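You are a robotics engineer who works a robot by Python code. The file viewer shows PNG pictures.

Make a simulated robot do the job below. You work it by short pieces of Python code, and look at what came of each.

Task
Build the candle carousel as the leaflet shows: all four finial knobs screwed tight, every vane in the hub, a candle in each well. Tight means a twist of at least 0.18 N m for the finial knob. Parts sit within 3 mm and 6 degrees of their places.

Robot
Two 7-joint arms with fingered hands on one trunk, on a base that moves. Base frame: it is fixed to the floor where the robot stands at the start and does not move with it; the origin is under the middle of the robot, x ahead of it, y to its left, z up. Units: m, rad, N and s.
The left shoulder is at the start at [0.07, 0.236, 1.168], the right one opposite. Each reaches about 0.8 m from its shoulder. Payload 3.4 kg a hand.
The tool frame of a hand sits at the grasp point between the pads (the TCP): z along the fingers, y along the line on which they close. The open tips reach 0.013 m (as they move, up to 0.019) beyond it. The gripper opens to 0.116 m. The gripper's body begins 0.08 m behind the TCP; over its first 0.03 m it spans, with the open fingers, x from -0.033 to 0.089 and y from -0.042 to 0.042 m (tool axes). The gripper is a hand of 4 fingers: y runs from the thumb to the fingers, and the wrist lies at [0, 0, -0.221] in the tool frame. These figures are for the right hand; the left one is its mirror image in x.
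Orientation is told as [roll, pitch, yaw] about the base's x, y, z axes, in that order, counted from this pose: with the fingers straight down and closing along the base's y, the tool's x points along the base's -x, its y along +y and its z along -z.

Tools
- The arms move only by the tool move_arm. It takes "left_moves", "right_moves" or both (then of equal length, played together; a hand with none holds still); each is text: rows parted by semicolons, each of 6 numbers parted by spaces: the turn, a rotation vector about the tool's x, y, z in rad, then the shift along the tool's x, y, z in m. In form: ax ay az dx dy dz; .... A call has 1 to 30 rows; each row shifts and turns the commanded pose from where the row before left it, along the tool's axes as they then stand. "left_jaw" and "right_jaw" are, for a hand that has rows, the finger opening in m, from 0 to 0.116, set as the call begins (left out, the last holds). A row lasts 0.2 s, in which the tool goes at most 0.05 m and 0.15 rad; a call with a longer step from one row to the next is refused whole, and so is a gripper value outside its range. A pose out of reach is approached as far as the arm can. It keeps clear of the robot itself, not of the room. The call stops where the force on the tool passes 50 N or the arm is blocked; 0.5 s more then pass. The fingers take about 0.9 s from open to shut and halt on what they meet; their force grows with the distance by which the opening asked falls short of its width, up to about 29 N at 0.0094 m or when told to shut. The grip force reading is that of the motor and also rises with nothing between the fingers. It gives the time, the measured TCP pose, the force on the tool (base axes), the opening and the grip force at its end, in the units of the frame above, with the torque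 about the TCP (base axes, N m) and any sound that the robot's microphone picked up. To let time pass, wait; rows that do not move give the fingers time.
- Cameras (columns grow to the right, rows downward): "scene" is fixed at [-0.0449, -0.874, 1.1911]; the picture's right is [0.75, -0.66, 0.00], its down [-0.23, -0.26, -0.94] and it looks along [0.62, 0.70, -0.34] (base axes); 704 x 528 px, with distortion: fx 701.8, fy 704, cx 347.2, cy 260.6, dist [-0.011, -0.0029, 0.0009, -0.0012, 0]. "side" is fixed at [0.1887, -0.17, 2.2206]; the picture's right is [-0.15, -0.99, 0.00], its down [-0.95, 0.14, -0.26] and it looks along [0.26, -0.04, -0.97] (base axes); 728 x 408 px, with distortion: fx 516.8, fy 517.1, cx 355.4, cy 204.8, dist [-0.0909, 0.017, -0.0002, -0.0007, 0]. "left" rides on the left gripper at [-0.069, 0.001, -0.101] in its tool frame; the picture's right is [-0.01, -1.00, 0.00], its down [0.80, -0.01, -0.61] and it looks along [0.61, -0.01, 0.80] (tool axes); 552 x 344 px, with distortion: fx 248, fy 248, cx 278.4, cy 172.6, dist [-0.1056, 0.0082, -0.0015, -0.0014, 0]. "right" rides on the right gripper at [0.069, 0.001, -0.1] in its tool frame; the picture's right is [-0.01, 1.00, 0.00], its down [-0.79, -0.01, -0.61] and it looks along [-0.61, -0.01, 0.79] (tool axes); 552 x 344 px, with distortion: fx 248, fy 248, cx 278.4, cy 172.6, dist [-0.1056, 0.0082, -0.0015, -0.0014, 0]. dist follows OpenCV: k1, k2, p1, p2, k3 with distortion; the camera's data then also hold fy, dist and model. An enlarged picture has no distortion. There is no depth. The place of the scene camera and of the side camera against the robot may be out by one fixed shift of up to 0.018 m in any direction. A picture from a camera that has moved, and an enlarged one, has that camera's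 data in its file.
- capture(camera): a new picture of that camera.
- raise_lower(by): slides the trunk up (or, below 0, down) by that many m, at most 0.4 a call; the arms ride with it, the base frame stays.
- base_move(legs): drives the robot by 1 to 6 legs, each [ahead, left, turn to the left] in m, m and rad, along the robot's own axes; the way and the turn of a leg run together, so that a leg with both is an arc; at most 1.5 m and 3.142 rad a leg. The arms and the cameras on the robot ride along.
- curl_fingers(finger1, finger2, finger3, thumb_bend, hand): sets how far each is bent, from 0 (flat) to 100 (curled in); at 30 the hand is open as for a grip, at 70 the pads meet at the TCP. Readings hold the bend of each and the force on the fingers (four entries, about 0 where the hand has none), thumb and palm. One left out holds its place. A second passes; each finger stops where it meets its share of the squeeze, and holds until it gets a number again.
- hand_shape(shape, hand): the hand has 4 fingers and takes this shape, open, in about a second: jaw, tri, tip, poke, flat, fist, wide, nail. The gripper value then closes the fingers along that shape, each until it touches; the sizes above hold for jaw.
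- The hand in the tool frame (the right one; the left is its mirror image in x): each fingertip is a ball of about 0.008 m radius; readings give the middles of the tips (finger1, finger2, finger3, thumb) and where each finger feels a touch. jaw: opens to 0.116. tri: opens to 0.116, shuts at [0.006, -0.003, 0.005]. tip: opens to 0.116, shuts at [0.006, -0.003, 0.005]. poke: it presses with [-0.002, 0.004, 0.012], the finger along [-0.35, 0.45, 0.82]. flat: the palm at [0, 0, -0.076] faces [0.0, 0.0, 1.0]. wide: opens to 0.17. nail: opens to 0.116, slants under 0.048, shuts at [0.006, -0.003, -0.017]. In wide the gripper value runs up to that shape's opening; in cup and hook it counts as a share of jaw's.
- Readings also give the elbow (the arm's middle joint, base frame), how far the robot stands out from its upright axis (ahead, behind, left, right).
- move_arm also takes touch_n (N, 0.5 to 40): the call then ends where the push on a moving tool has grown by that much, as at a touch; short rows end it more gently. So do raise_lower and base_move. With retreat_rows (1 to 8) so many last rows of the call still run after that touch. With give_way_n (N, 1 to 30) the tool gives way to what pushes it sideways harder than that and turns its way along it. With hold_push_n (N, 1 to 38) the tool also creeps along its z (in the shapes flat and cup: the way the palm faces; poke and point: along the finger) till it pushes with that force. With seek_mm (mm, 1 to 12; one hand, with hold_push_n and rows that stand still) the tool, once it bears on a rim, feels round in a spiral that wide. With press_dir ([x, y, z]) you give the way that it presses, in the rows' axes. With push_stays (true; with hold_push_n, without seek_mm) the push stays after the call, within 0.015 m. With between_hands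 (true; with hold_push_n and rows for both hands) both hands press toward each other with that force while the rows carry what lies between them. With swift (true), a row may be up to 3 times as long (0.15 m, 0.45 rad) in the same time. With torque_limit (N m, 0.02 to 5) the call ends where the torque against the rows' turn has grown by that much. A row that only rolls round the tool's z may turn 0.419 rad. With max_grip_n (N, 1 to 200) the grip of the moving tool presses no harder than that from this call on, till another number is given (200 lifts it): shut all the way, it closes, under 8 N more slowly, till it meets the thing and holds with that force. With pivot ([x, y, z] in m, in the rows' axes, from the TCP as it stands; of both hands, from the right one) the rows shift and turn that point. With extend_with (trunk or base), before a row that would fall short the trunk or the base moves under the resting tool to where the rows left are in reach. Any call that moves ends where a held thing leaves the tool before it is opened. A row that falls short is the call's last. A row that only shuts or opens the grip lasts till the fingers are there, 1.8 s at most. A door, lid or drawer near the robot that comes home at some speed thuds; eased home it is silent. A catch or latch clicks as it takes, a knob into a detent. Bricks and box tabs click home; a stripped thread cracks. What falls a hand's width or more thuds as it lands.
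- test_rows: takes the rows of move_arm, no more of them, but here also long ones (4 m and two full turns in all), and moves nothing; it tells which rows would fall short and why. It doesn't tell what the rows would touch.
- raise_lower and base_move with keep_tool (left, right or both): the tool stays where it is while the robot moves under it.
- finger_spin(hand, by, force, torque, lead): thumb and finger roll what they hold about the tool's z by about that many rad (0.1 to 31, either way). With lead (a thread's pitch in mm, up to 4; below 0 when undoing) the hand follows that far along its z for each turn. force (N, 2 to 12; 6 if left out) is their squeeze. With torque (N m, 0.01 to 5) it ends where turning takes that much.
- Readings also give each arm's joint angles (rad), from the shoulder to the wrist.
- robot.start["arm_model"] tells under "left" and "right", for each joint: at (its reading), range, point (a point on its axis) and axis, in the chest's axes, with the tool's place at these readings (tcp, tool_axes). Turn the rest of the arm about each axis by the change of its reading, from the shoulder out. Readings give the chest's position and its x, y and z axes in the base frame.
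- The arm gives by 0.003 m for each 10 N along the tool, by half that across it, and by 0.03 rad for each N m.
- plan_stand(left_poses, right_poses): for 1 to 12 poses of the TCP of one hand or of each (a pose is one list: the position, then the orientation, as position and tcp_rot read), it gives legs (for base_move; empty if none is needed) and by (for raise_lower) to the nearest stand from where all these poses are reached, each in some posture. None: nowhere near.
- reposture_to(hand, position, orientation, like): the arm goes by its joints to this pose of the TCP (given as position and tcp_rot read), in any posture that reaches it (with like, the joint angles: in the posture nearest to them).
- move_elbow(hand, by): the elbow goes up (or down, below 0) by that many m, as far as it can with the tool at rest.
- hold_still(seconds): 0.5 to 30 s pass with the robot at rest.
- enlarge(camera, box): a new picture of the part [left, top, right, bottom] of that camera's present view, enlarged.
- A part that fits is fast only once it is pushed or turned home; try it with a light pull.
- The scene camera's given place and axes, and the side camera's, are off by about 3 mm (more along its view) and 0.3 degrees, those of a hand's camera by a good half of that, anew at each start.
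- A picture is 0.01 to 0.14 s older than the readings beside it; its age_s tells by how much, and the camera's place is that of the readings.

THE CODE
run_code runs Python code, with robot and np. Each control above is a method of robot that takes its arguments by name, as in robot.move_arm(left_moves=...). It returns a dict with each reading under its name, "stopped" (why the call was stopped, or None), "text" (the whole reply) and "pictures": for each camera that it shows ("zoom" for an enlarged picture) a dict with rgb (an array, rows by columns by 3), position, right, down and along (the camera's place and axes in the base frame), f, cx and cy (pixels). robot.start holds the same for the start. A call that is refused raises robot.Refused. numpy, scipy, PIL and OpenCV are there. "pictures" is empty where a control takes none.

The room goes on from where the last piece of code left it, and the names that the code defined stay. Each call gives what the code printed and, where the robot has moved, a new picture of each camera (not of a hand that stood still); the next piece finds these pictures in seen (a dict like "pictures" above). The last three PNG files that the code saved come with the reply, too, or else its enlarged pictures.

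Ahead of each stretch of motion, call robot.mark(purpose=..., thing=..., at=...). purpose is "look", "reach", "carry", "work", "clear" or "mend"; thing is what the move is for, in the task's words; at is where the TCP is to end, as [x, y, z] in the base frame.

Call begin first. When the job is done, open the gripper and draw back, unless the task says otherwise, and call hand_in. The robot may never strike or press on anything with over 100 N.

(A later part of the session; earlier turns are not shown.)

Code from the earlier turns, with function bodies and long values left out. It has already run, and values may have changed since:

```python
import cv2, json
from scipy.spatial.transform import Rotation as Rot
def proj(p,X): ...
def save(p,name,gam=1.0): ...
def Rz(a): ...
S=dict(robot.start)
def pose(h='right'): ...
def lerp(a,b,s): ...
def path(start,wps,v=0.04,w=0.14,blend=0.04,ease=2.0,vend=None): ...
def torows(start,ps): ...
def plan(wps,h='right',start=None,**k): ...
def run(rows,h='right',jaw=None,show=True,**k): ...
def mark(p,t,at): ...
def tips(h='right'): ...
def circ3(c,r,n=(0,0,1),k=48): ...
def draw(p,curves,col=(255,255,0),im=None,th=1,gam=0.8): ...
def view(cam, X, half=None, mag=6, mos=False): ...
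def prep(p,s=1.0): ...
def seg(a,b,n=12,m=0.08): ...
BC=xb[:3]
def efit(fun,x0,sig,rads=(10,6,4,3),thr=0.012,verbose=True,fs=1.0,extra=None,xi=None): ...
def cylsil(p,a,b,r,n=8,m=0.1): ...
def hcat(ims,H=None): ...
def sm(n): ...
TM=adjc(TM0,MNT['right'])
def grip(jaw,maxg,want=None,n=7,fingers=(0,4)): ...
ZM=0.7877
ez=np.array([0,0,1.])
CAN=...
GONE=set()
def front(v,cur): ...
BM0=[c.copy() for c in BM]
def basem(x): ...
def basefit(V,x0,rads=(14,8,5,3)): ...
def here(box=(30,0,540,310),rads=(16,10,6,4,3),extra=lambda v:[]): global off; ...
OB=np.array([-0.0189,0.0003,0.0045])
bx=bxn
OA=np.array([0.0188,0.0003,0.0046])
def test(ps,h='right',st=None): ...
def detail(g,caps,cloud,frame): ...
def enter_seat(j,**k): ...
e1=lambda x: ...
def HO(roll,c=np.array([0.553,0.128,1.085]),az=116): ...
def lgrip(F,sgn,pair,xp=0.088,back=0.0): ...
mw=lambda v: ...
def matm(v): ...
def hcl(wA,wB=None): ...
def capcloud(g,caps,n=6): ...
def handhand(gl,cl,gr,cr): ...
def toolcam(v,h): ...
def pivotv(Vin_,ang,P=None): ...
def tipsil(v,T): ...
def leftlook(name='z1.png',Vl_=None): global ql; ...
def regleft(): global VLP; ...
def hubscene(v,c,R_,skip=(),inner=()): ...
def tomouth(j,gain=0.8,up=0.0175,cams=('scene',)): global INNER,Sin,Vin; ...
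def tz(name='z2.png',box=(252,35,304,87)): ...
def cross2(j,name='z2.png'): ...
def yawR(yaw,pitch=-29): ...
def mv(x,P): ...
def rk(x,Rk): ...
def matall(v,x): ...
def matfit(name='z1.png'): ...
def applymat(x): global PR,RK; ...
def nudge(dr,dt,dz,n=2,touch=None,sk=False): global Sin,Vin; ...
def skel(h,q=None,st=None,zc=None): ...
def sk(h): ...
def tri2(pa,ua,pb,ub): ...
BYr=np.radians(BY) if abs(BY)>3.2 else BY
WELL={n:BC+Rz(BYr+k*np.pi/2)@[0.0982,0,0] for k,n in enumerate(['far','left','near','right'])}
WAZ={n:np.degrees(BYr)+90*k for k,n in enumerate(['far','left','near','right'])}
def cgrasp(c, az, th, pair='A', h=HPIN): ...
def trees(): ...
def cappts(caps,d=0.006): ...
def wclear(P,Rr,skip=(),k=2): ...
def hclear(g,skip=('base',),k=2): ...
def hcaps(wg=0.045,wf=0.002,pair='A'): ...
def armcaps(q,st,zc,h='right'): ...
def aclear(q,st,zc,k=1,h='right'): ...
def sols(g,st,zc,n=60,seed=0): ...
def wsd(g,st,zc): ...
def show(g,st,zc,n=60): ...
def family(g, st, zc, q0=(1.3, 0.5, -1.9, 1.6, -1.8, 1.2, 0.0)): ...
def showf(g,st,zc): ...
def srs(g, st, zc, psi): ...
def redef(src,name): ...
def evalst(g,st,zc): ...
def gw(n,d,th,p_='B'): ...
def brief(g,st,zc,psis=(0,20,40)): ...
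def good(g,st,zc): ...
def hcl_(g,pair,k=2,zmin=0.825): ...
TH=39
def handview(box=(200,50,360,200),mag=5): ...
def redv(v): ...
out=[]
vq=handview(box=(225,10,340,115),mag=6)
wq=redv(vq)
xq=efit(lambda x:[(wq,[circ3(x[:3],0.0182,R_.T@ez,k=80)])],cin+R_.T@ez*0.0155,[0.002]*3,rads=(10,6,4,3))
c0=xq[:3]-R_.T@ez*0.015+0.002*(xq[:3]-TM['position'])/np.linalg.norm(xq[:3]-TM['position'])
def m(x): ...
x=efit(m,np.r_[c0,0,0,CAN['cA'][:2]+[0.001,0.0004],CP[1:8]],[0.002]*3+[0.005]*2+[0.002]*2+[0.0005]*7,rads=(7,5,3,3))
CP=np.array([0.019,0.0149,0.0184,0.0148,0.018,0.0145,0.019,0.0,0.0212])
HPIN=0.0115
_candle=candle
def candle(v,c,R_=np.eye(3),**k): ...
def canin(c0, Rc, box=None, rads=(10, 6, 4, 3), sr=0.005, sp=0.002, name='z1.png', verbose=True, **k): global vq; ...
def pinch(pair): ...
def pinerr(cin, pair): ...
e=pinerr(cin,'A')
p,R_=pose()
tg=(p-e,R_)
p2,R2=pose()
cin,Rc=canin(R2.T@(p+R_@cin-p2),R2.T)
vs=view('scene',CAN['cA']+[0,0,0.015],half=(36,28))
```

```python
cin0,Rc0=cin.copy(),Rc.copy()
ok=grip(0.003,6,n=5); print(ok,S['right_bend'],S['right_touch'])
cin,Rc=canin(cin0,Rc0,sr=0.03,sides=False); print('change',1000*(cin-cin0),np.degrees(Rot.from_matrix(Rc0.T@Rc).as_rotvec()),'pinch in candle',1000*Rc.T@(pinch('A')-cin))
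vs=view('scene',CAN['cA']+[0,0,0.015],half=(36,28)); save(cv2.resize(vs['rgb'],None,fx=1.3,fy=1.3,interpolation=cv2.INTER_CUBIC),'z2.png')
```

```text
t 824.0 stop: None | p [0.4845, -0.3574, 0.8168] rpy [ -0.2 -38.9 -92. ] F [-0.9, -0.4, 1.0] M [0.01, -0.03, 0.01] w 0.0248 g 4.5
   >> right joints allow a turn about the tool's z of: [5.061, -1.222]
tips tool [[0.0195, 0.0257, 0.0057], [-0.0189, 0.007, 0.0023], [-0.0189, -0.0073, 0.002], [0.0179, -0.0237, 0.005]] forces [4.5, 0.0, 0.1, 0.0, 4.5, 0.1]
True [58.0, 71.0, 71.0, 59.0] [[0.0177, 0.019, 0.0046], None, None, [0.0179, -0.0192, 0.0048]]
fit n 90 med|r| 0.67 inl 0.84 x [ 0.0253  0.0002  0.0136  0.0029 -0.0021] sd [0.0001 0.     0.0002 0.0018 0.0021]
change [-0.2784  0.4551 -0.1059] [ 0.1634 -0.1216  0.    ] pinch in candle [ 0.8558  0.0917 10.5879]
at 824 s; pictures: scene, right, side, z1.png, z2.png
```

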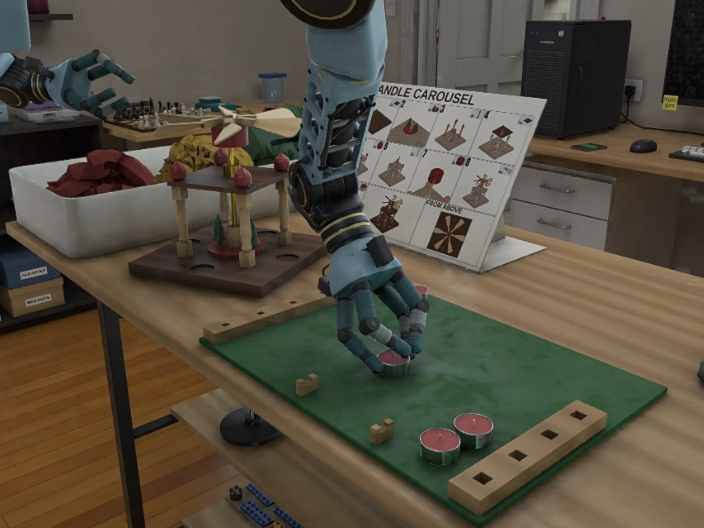

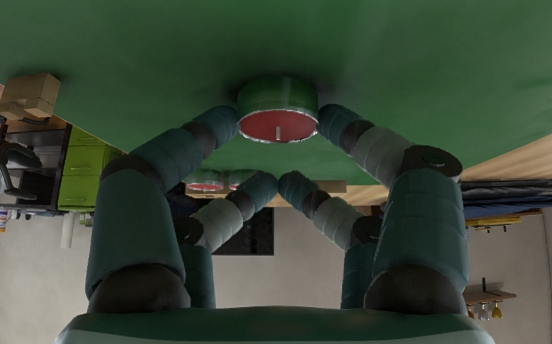

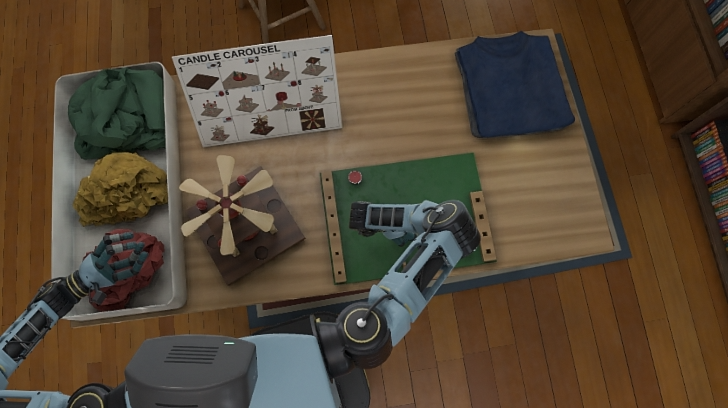

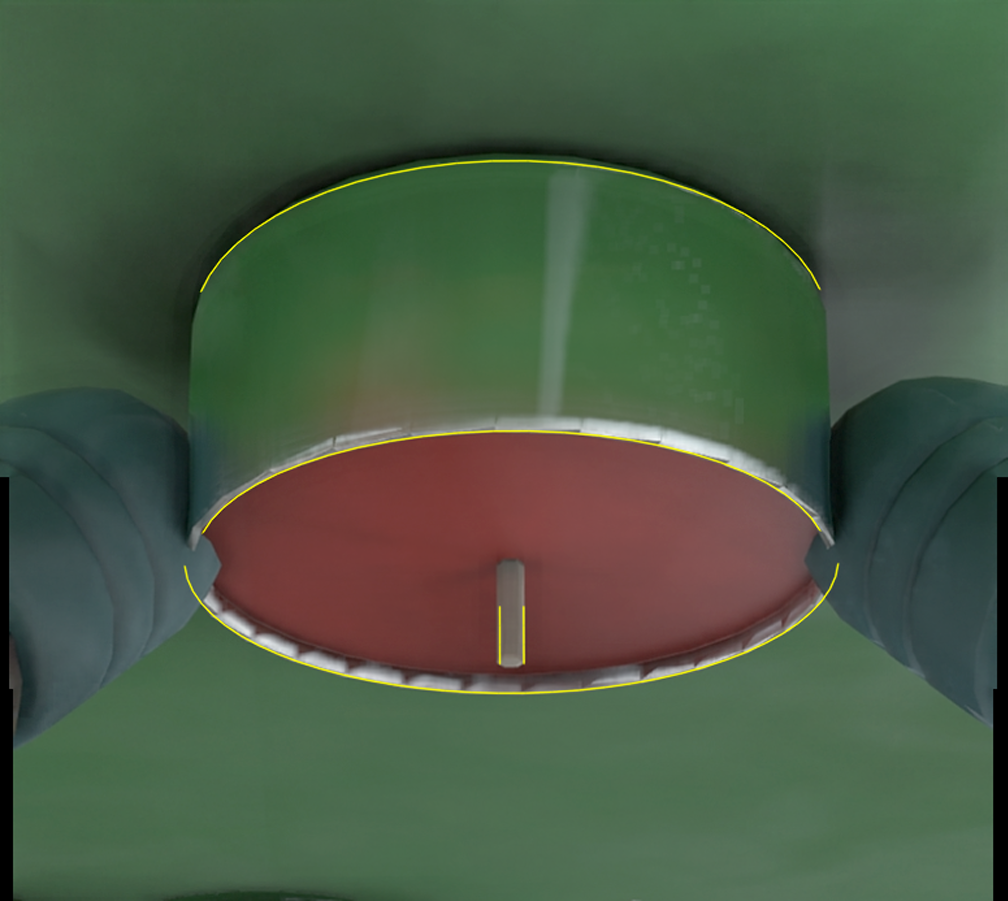

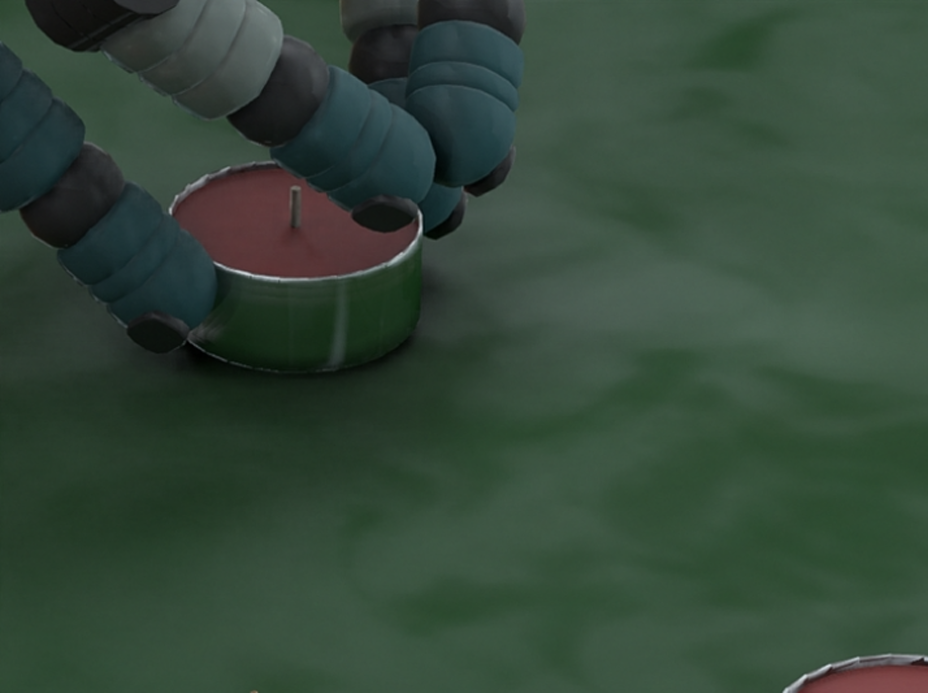

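```python
gn=gw('near',-30,TH,'A'); mark('carry','candle',gn[0])
st=pose(); r=run(plan([(st[0]+[0,0,0.03],st[1])],v=0.011,ease=1.0)); tips()
cin1,Rc1=cin,Rc; cin,Rc=canin(cin,Rc,sr=0.03,sides=False); print('change',1000*(cin-cin1),np.degrees(Rot.from_matrix(Rc1.T@Rc).as_rotvec()),'pinch in candle',1000*Rc.T@(pinch('A')-cin)); GONE.add('cA')
vs=view('scene',BC,half=(110,45)); prep(vs); vd=view('side',BC,half=(66,66)); prep(vd)
print(len(BM0),[len(c) for c in BM0])
bx2=basefit([vs,vd],bx,rads=(8,5,3)); print(bx,bx2)
save(hcat([draw(vs,basem(bx2),gam=0.6),draw(vd,basem(bx2),gam=0.6)],560),'z2.png')
```

```text
t 825.3 stop: None | p [0.4843, -0.3564, 0.8457] rpy [ -0.1 -38.9 -92. ] F [-0.4, 0.0, 0.8] M [-0.01, 0.0, 0.02] w 0.0241 g 5.7
   >> right joints allow a turn about the tool's z of: [5.061, -1.222]
tips tool [[0.0195, 0.0257, 0.0057], [-0.0189, 0.007, 0.0023], [-0.0189, -0.0066, 0.0015], [0.0179, -0.0237, 0.005]] forces [6.0, 0.0, 0.0, 0.0, 6.0, 0.1]
fit n 89 med|r| 0.66 inl 0.75 x [ 0.0252  0.0002  0.0138 -0.0003  0.002 ] sd [0.0001 0.     0.0002 0.0017 0.0021]
change [-0.1089  0.0324  0.1901] [-0.0187  0.113   0.    ] pinch in candle [ 0.8103  0.2938 10.6683]
24 [5, 5, 5, 5, 5, 5, 5, 5, 5, 5, 5, 5, 5, 5, 5, 5, 30, 30, 30, 30, 30, 30, 30, 30]
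Traceback (most recent call last):
  File "code387", line 6, in <module>
    bx2=basefit([vs,vd],bx,rads=(8,5,3)); print(bx,bx2)
  File "code130", line 5, in basefit
    x=efit(lambda x:[(v,basem(x)) for v in V],np.array(x0,float),[0.005,0.005,0.05],rads=rads,verbose=False); print('base',np.round(1000*x[:2],2),round(np.degrees(x[2]),2),score(V,lambda v:basem(x))); return x
                                                                                                                                                                            ~~~~~^^^^^^^^^^^^^^^^^^^^^
TypeError: score() missing 2 required positional arguments: 'wc' and 'pair'
at 825 s; pictures: scene, right, side, z1.png
```

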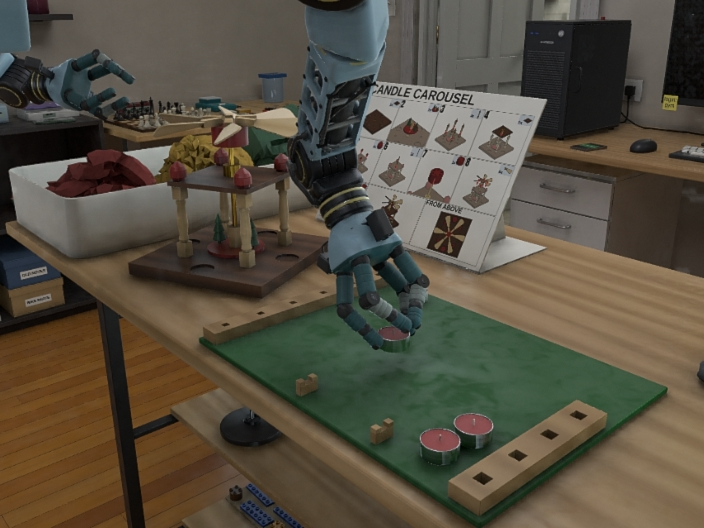

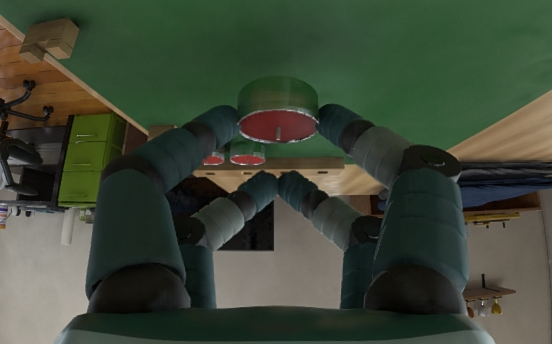

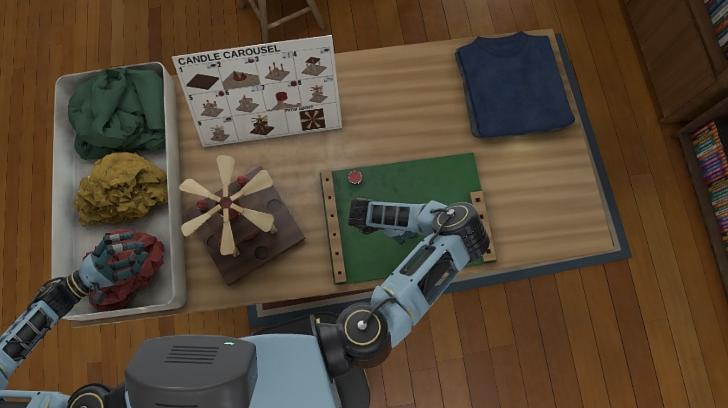

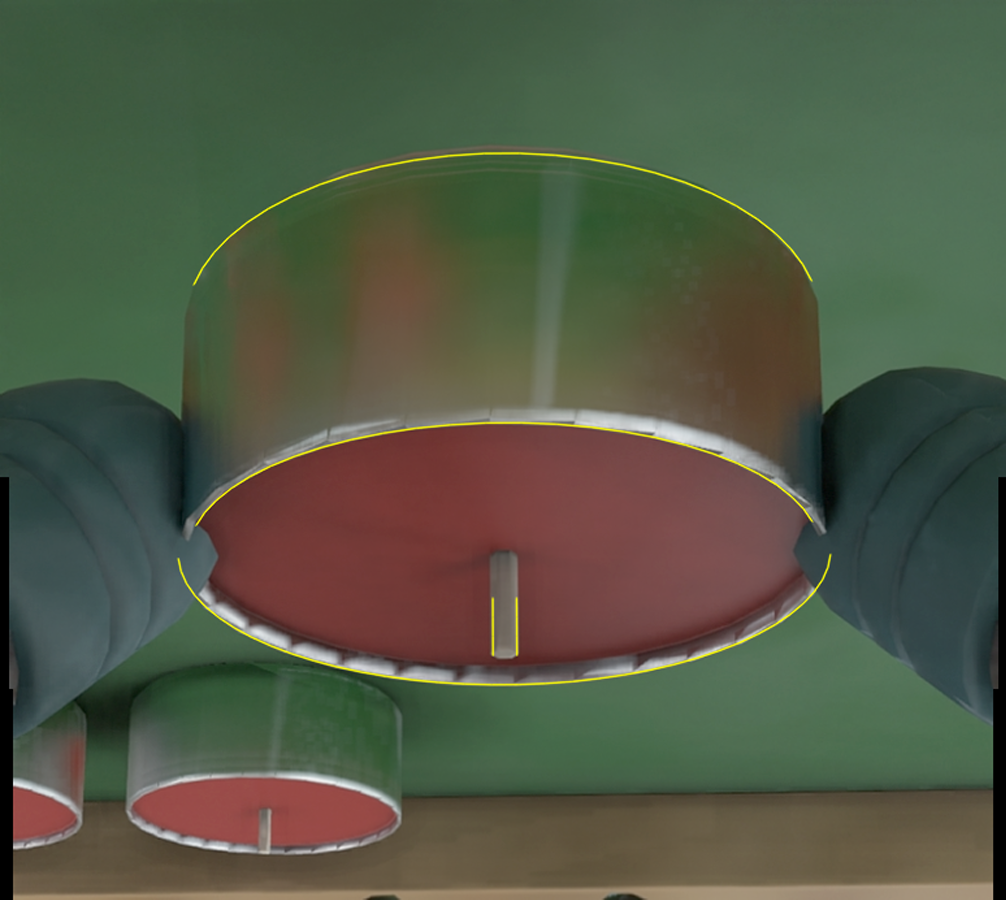

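```python
BP=np.array([BC[0],BC[1],BC[2],BYr,0.125,0.0982,0.0196,0.004])
def wellc(k,B=None): B=BP if B is None else B; return B[:3]+Rz(B[3]+k*np.pi/2)@[B[5],0,0]
def bmodel(v,B=None,wells=(0,1,2,3),floor=True,edges=True):
    B=BP if B is None else B; cur=[]; R=Rz(B[3]); cam=v['position']
    for k in wells:
        c=wellc(k,B); cur.append(circ3(c,B[6],k=60))
        if floor:
            d=cam-c; d[2]=0; a0=np.arctan2(d[1],d[0])+np.pi; cur.append(c+[0,0,-B[7]]+B[6]*np.array([[np.cos(t),np.sin(t),0] for t in np.linspace(a0-1.0,a0+1.0,16)]))
    if edges:
        for k in range(4):
            Rk=Rz(B[3]+k*np.pi/2); cur+=[B[:3]+seg(np.array([B[4],y0,0]),np.array([B[4],y0+0.06,0]),10,0.02)@Rk.T for y0 in(-0.12,-0.06,0,0.06)]
    return front(v,cur)
x=efit(lambda x:[(vs,bmodel(vs,x)),(vd,bmodel(vd,x,floor=False))],BP,[0.002,0.002,0.0005,0.01,0.0005,0.0005,0.0005,0.002],rads=(8,5,3,3)); print(np.round(1000*x,2),np.degrees(x[3]))
save(draw(vs,bmodel(vs,x),gam=0.6),'z1.png'); save(draw(vd,bmodel(vd,x,floor=False),gam=0.6),'z2.png'); BPn=x
```

```text
fit n 698 med|r| 0.43 inl 0.92 x [0.5636 0.1077 0.8006 0.417  0.1253 0.0983 0.0196 0.0044] sd [0.0001 0.0001 0.     0.0005 0.0001 0.0001 0.     0.0001]
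[563.61 107.68 800.65 416.97 125.28  98.31  19.57   4.37] 23.890348301083133
at 825 s; pictures: z1.png, z2.png
```

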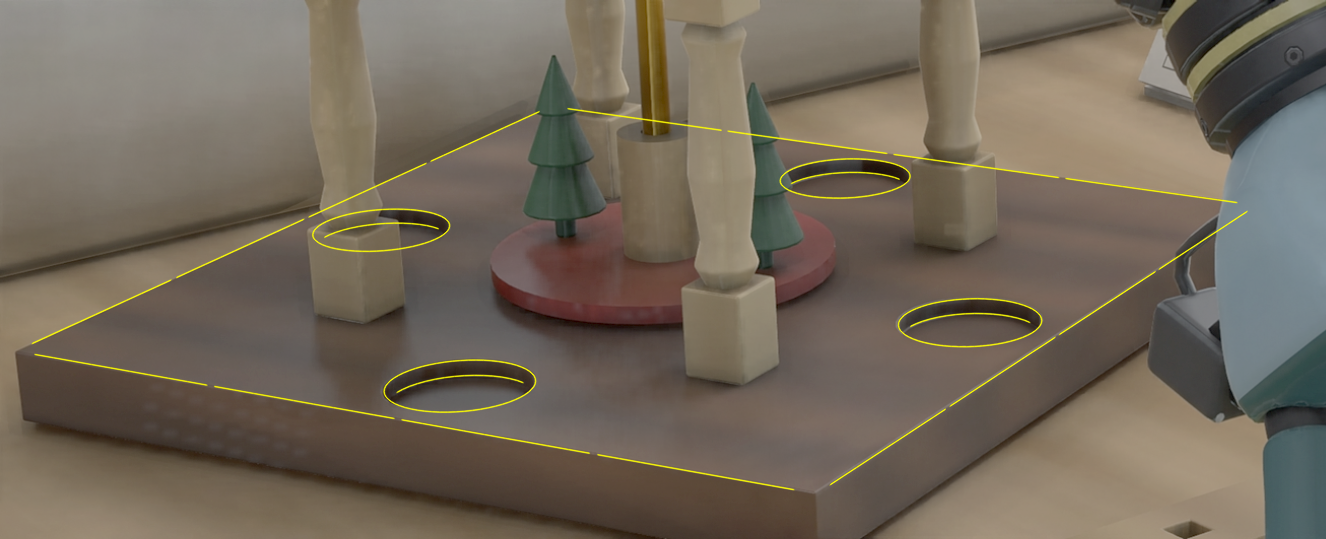

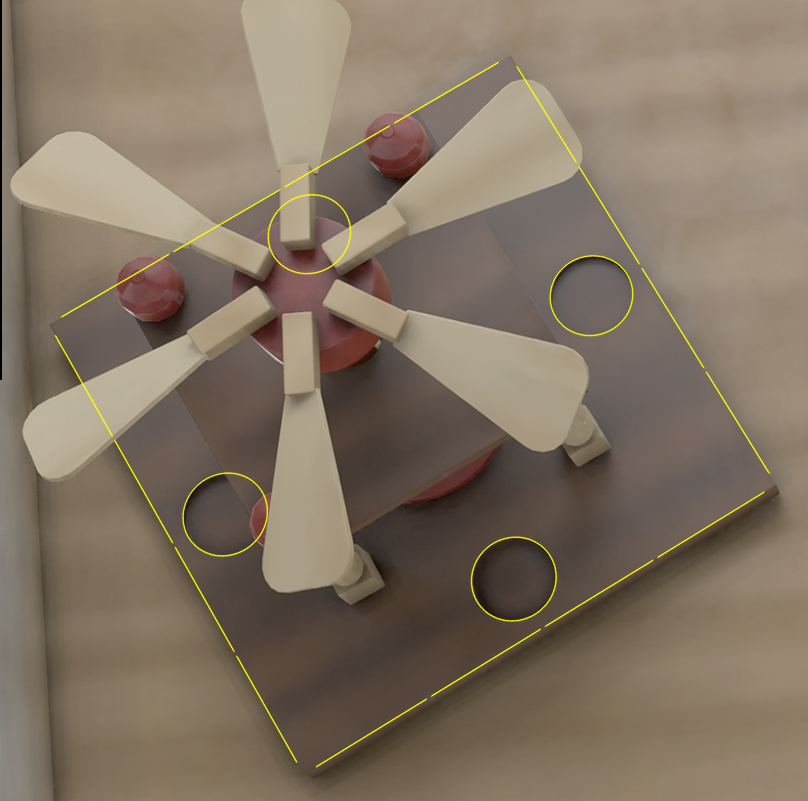

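```python
BP=BPn.copy(); WK={'far':0,'left':1,'near':2,'right':3}
for n in WK: WELL[n]=wellc(WK[n])
def over(n,az,cin,Rc,up):
    # tool pose that holds the candle upright, its bottom 'up' over the well's rim, leaning toward az
    a=Rc[:,2]; l=np.array([0,0,-1.0]); l=l-a*(l@a); l/=np.linalg.norm(l); L=Rz(np.radians(az))@[1,0,0]
    Q=np.c_[L,np.cross(ez,L),ez]@np.c_[l,np.cross(a,l),a].T
    return WELL[n]+[0,0,up]-Q@cin,Q
offw=np.array([-0.001,0,-0.0015]); wn='near'; waz=WAZ['near']-30; pair='A'
hn=over(wn,waz,cin,Rc,0.012); hn=(hn[0]-offw,hn[1]); st=pose(); ln=Rz(np.radians(WAZ['near']-12))@[1,0,0]
wp2=[(np.array([0.455,-0.29,0.875]),lerp(st,hn,0.15)[1],0.04),(np.array([0.41,-0.12,0.885]),lerp(st,hn,0.6)[1],0.06),(hn[0]+ln*0.06+[0,-0.005,0.008],lerp(st,hn,0.98)[1],0.03),hn]
ps=path(st,wp2,v=0.036,w=0.11,ease=3); print(len(ps),test(ps))
def cclear(g,cin,Rc):
    c=g[0]+g[1]@cin; P=np.vstack([circ3(c+[0,0,h],0.019,k=16) for h in(0,0.015)]); return wclear(P,np.zeros(len(P)),k=1)
cl=[(hcl_((g[0]+offw,g[1]),pair,1),cclear((g[0]+offw,g[1]),cin,Rc)) for g in ps]; print(cl)
if min(c[0][0][1] for c in cl)>=9 and min(c[1][0][1] for c in cl)>=8:
    mark('carry','candle',hn[0]); r=run(torows(st,ps)); tips()
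    cin1,Rc1=cin,Rc; cin,Rc=canin(cin,Rc,sr=0.03,sides=False,name=None); print('change',1000*(cin-cin1),np.degrees(Rot.from_matrix(Rc1.T@Rc).as_rotvec()),S['right_joint angles'])
    vq=handview(box=(110,0,450,170),mag=4); p,R_=pose(); vw=dict(vq); vw.update(position=p+offw+R_@TM['position'],**{a:R_@TM[a] for a in('right','down','along')})
    save(draw(vw,bmodel(vw),gam=0.6),'z1.png'); vs=view('scene',WELL[wn]+[0,0,0.015],half=(45,34)); save(draw(vs,bmodel(vs),gam=0.6),'z2.png')
```

```text
18 every row is in reach
right fingertips at the last pose, as now bent (base frame): [[0.476, 0.092, 0.824], [0.502, 0.072, 0.85], [0.5, 0.058, 0.85], [0.472, 0.044, 0.825]]
[([('table', 42)], [('table', 40)]), ([('table', 48)], [('table', 46)]), ([('cr0', 53)], [('table', 56)]), ([('cr0', 63)], [('table', 64)]), ([('table', 70)], [('table', 68)]), ([('rack', 65)], [('rack', 62)]), ([('rack', 53)], [('rack', 51)]), ([('rack', 53)], [('rack', 51)]), ([('rack', 53)], [('rack', 51)]), ([('rack', 51)], [('rack', 49)]), ([('rack', 52)], [('rack', 55)]), ([('table', 62)], [('table', 60)]), ([('table', 55)], [('table', 53)]), ([('table', 49)], [('base', 41)]), ([('table', 41)], [('base', 21)]), ([('pillars', 25)], [('base', 15)]), ([('pillars', 14)], [('base', 13)]), ([('pillars', 11)], [('base', 12)])]
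t 829.5 stop: None | p [0.4858, 0.0669, 0.8397] rpy [ -0.3 -39.   -5.9] F [0.7, -0.1, 0.0] M [-0.01, -0.03, 0.0] w 0.0242 g 5.8
   >> right joints allow a turn about the tool's z of: [5.411, -1.047]
tips tool [[0.0195, 0.0257, 0.0057], [-0.0189, 0.007, 0.0023], [-0.0189, -0.0066, 0.0015], [0.0174, -0.024, 0.0037]] forces [6.2, 0.0, 0.0, 0.0, 6.2, 0.1]
fit n 89 med|r| 0.45 inl 0.83 x [0.025  0.0002 0.0139 0.0018 0.0085] sd [0.0001 0.     0.0002 0.0016 0.0018]
change [-0.1686 -0.0241  0.1112] [0.1047 0.4858 0.    ] [1.244, 0.112, -2.248, 1.805, -2.658, 1.489, -2.309]
at 830 s; pictures: scene, right, side, z1.png, z2.png
```

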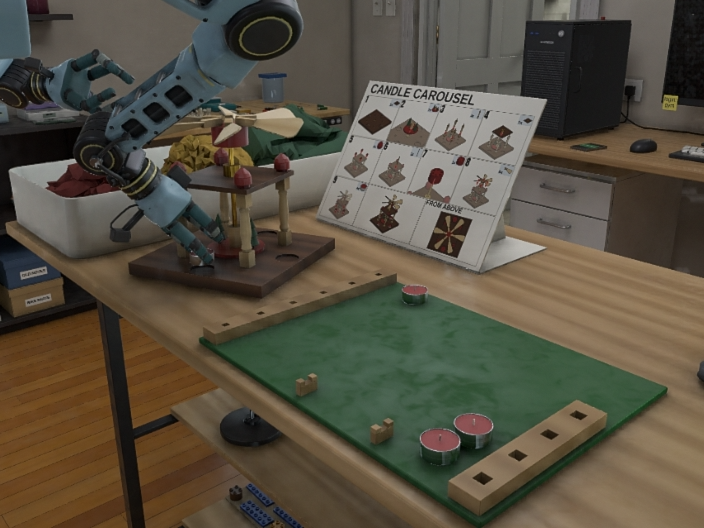

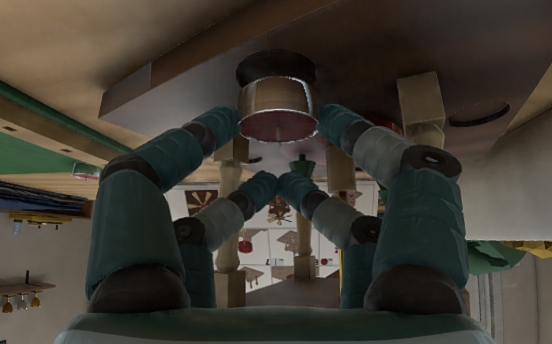

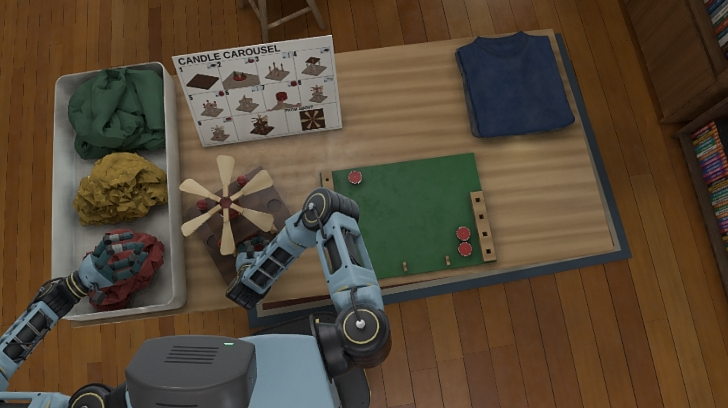

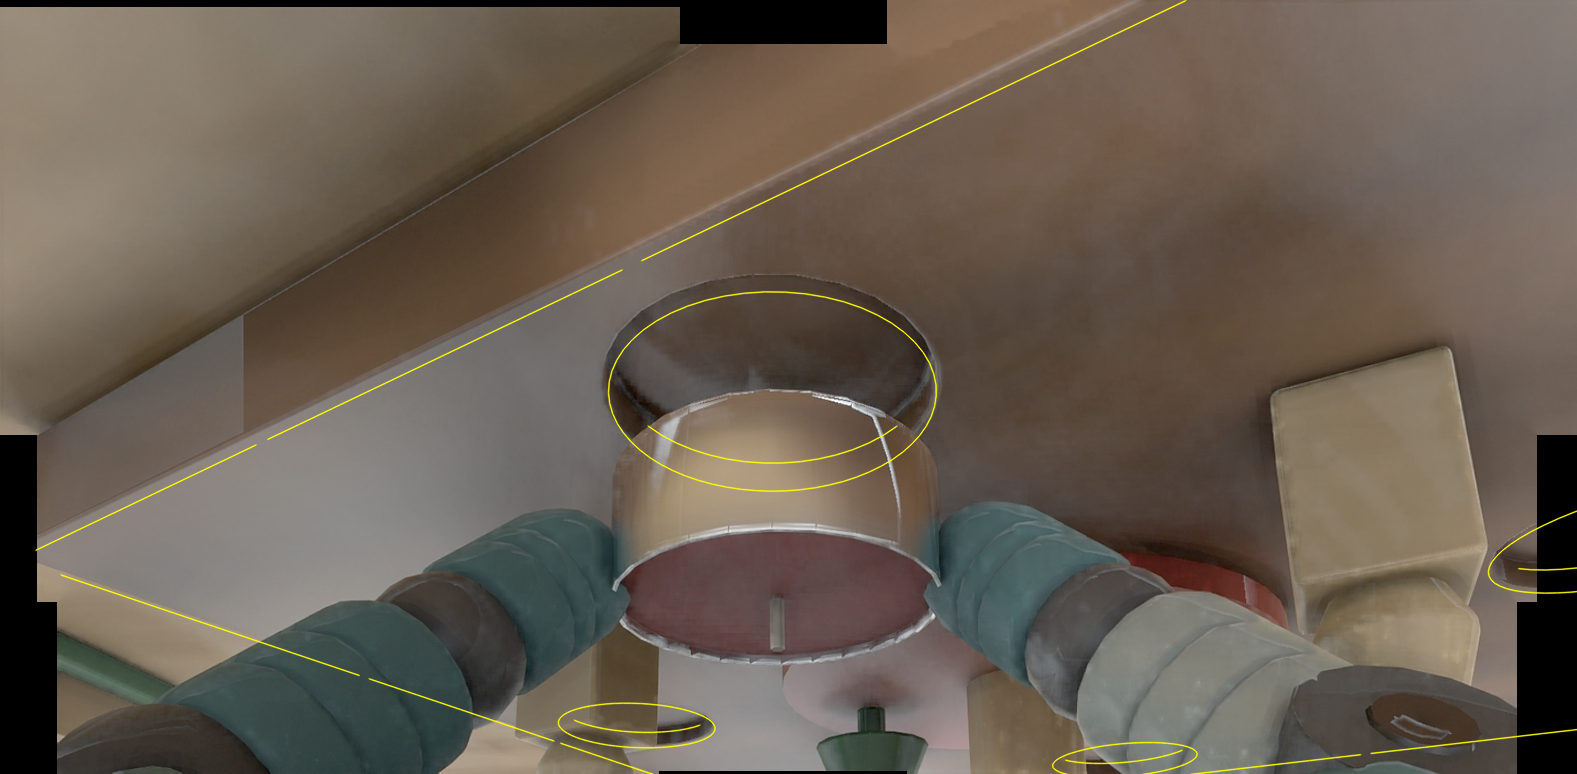

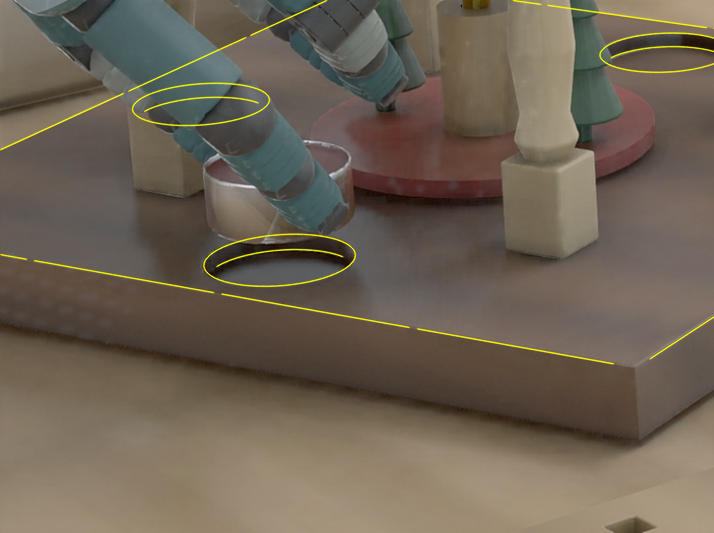

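```python
def wellarc(v,c,n,half=1.9,r=None):
    d=v['position']-c; d=d-n*(d@n); d/=np.linalg.norm(d); e=np.cross(n,d)
    return [np.array([c+(r or BP[6])*(np.cos(t)*d+np.sin(t)*e) for t in np.linspace(-half,half,50)])]
def scenecan(wn,c0,Rw,name=None,rads=(8,5,3),dz=0.002):
    v=view('scene',WELL[wn]+[0,0,0.012],half=(30,24)); prep(v)
    r_=np.cross(WELL[wn]-v['position'],ez); r_/=np.linalg.norm(r_)
    mw=lambda x:[circ3(WELL[wn]+x[0]*r_+x[1]*ez,BP[6],k=60)]
    xw=efit(lambda x:[(v,mw(x))],[0,0],[0.0003]*2,rads=(4,3),verbose=False)
    mc=lambda x:candle(v,c0+(xw[0]+x[0])*r_+(xw[1]+x[1])*ez,Rw,wick=False)
    xc=efit(lambda x:[(v,mc(x))],[0,0],[0.002,dz],rads=rads,verbose=False)
    if name: save(cv2.resize(draw(v,mc(xc),col=(0,255,255),im=draw(v,mw(xw),gam=0.6)),None,fx=1.6,fy=1.6,interpolation=cv2.INTER_CUBIC),name)
    return r_,xc,xw
def wmeas(wn,half=1.9,rads=(20,12,6,4,3),scene=True,box=(205,20,350,165)):
    global cin,Rc,offw,vq,ce
    p,R_=pose(); n=R_.T@ez; w0=R_.T@(WELL[wn]-p-offw); vq=handview(box=box,mag=6); Rc_=Rc
    Rf=lambda x:Rc_@Rot.from_rotvec([x[3],x[4],0]).as_matrix()
    x=efit(lambda x:[(vq,candle(vq,x[:3],Rf(x),sides=False))],np.r_[cin,0,0],[0.001]*3+[0.02]*2,rads=(8,5,3),verbose=False); dc=x[:3]-cin; cin,Rc=x[:3],Rf(x)
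    w=efit(lambda x:[(vq,wellarc(vq,x,n,half))],w0,[0.002]*3,rads=rads)
    offw=WELL[wn]-p-R_@w; ce=R_@(cin-w); Rw=R_@Rc
    print('hand cam: candle - well',np.round(1000*ce,2),'tilt',np.round(np.degrees(Rw[:2,2]),2),'in-hand',np.round(1000*dc,2),'offw',np.round(1000*offw,1))
    save(draw(vq,candle(vq,cin,Rc,sides=False),col=(0,255,255),im=draw(vq,wellarc(vq,w,n,half),gam=0.6)),'z1.png')
    if scene:
        r_,xc,xw=scenecan(wn,WELL[wn]+ce,Rw,'z2.png'); ray_=R_@(cin-TM['position']); ray_/=np.linalg.norm(ray_)
        t=(xc[0]*(ray_@r_)+xc[1]*ray_[2])/((ray_@r_)**2+ray_[2]**2)
        print('scene: lateral dir',np.round(r_[:2],2),'lateral',round(1000*(ce@r_+xc[0]),2),'height',round(1000*(ce[2]+xc[1]),2),'corr',np.round(1000*xc,2),'well shift',np.round(1000*xw,2))
        ce=ce+t*ray_; print('fused',np.round(1000*ce,2))
    return ce
offw=np.array([0.001,0,-0.001]); ce=wmeas(wn)
```

```text
fit n 48 med|r| 0.52 inl 0.83 x [ 0.034  -0.0003  0.0216] sd [0.     0.     0.0003]
hand cam: candle - well [ 2.13  0.29 11.59] tilt [0.32 0.79] in-hand [ 0.04 -0.03 -0.07] offw [ 0.7  0.1 -0.9]
scene: lateral dir [ 0.88 -0.48] lateral 1.4 height 11.0 corr [-0.32 -0.59] well shift [-0.23 -0.02]
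fused [ 2.17  0.28 11.57]
at 830 s; pictures: z1.png, z2.png
```

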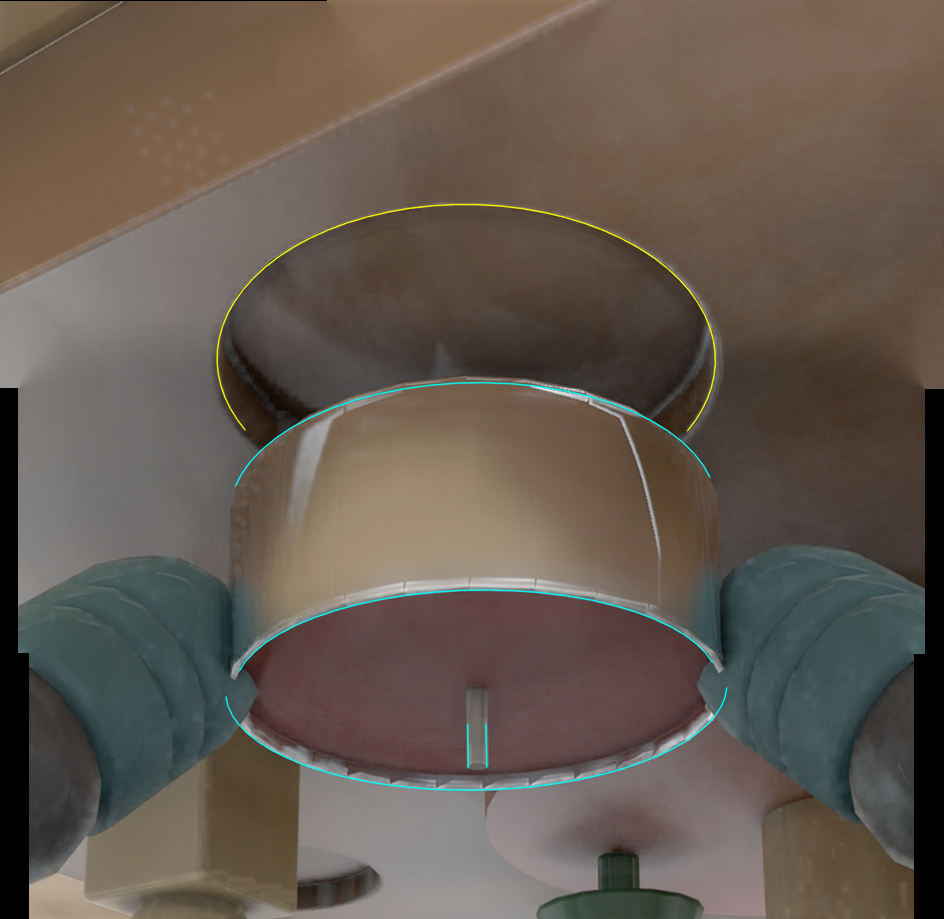

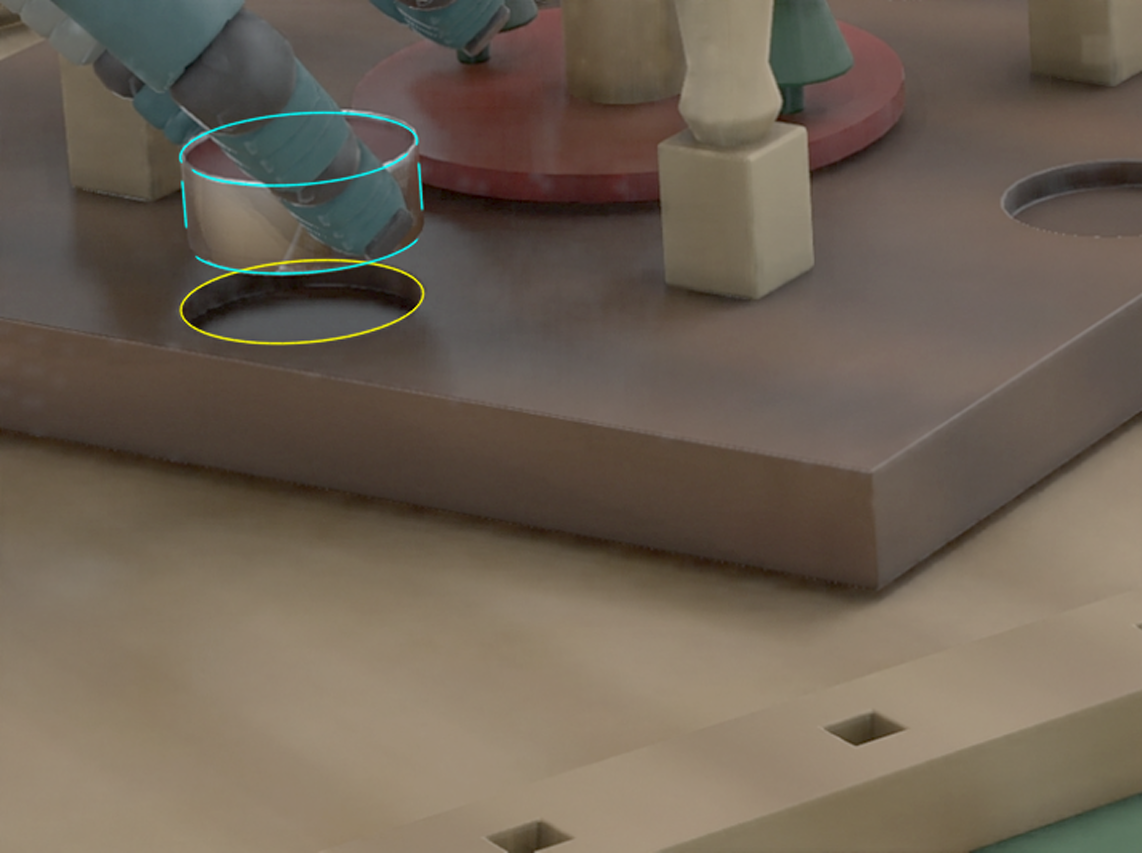

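```python
def shift(d,n=4,touch=None,lead=0.5):
    p,R_=pose(); d=np.array(d)*0.001; s=sm(n) if n>3 else np.linspace(0,1,n+1)[1:]
    ps=[(p+np.r_[d[:2]*a**lead,d[2]*a],R_) for a in s]
    r=run(torows(pose(),ps),**({'touch_n':touch} if touch else {})); return r
r=shift([-1.8,-0.2,-9.0],n=4); ce=wmeas(wn,half=1.35,rads=(14,8,5,3))
```

```text
t 830.7 stop: None | p [0.4843, 0.0662, 0.8311] rpy [ -0.3 -39.1  -6. ] F [-0.3, 0.8, 0.2] M [-0.03, 0.02, -0.02] w 0.0242 g 6.4
   >> right joints allow a turn about the tool's z of: [5.411, -0.873]
fit n 50 med|r| 0.4 inl 0.98 x [ 0.0269 -0.0009  0.0152] sd [0.0001 0.     0.0003]
hand cam: candle - well [0.65 1.01 2.28] tilt [0.25 0.69] in-hand [ 0.02  0.05 -0.11] offw [ 0.8  1.4 -1.7]
scene: lateral dir [ 0.88 -0.48] lateral -0.32 height 2.34 corr [-0.4   0.07] well shift [-0.18 -0.02]
fused [0.31 1.05 2.47]
at 831 s; pictures: scene, right, side, z1.png, z2.png
```

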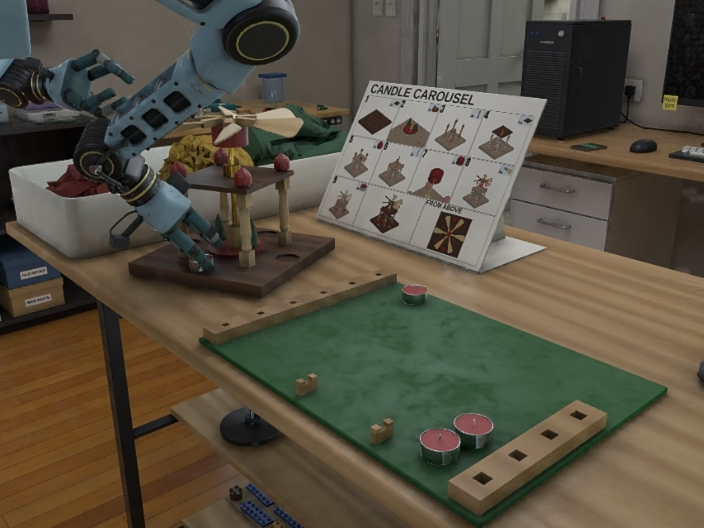

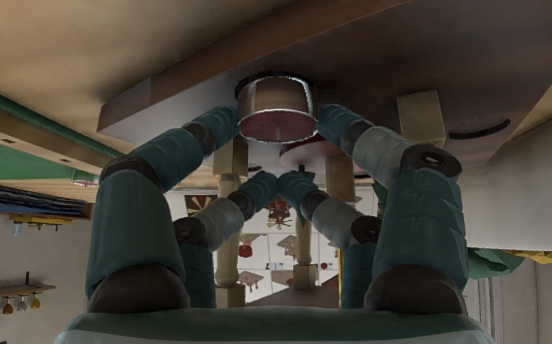

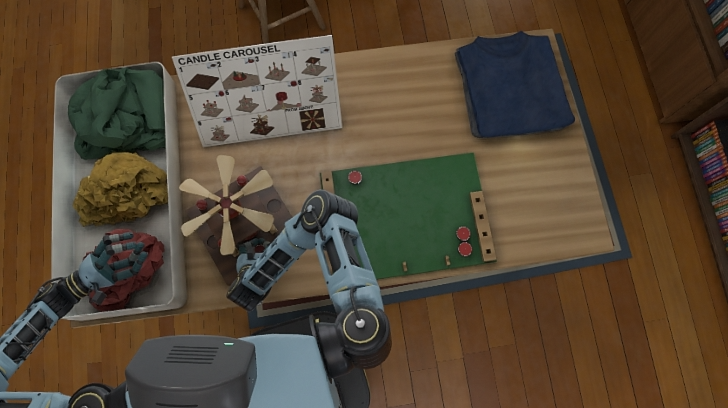

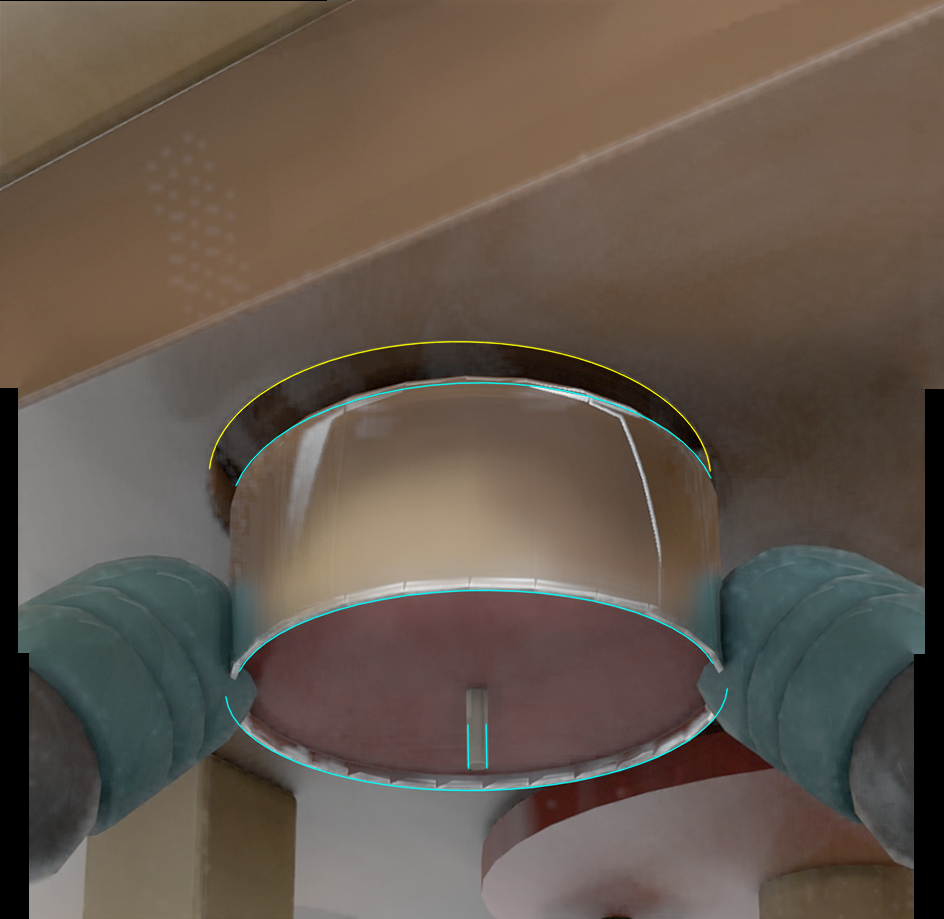

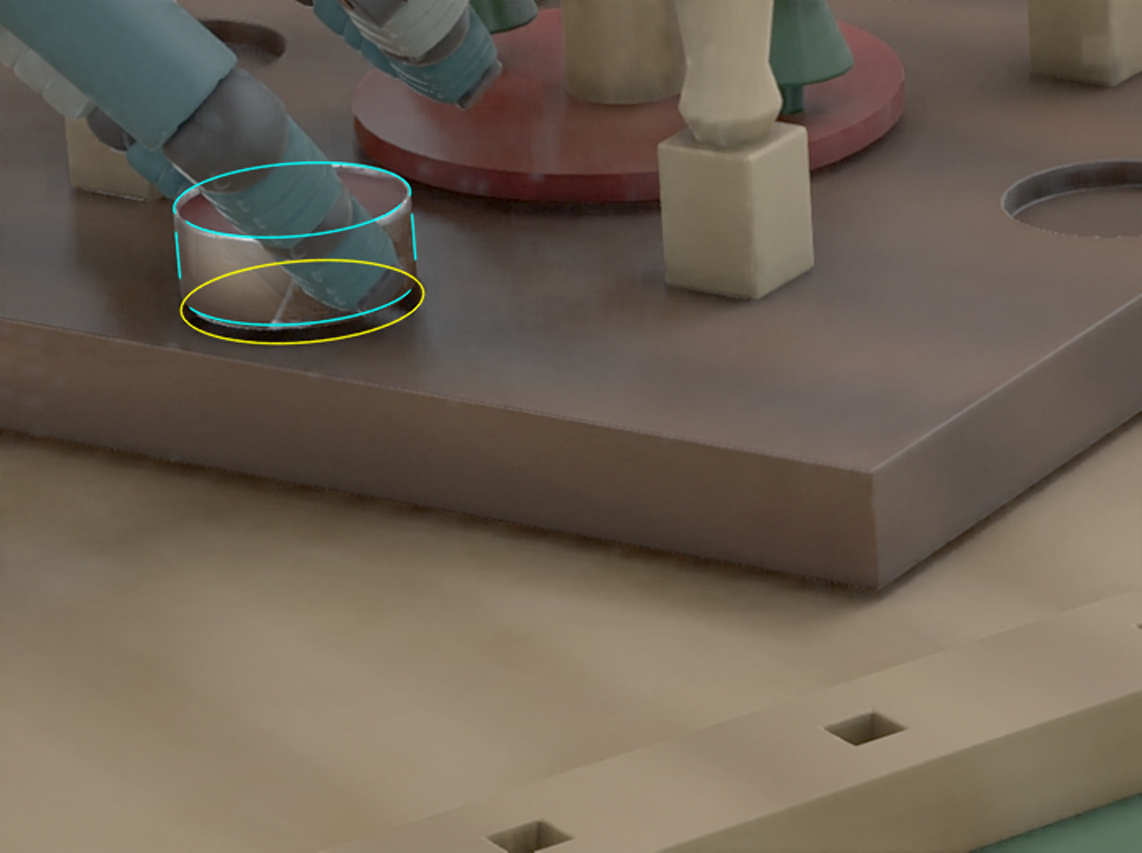

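```python
r=shift([-0.3,-1.0,-1.2],n=2); ce=wmeas(wn,half=1.3,rads=(8,5,3))
```

```text
t 831.6 stop: None | p [0.4842, 0.0659, 0.8297] rpy [ -0.2 -39.   -5.9] F [0.1, -0.3, 0.7] M [0.01, 0.0, 0.0] w 0.0242 g 6.0
   >> right joints allow a turn about the tool's z of: [5.411, -0.873]
fit n 38 med|r| 0.62 inl 0.82 x [ 0.0246 -0.0002  0.0198] sd [0.0001 0.     0.0005]
hand cam: candle - well [-4.09  0.88  4.37] tilt [0.34 0.58] in-hand [ 0.01  0.01 -0.01] offw [-3.8  1.6  1.8]
scene: lateral dir [ 0.88 -0.48] lateral -3.69 height 3.15 corr [ 0.32 -1.22] well shift [-0.16  0.05]
fused [-3.26  0.78  3.89]
at 832 s; pictures: scene, side, z1.png, z2.png
```

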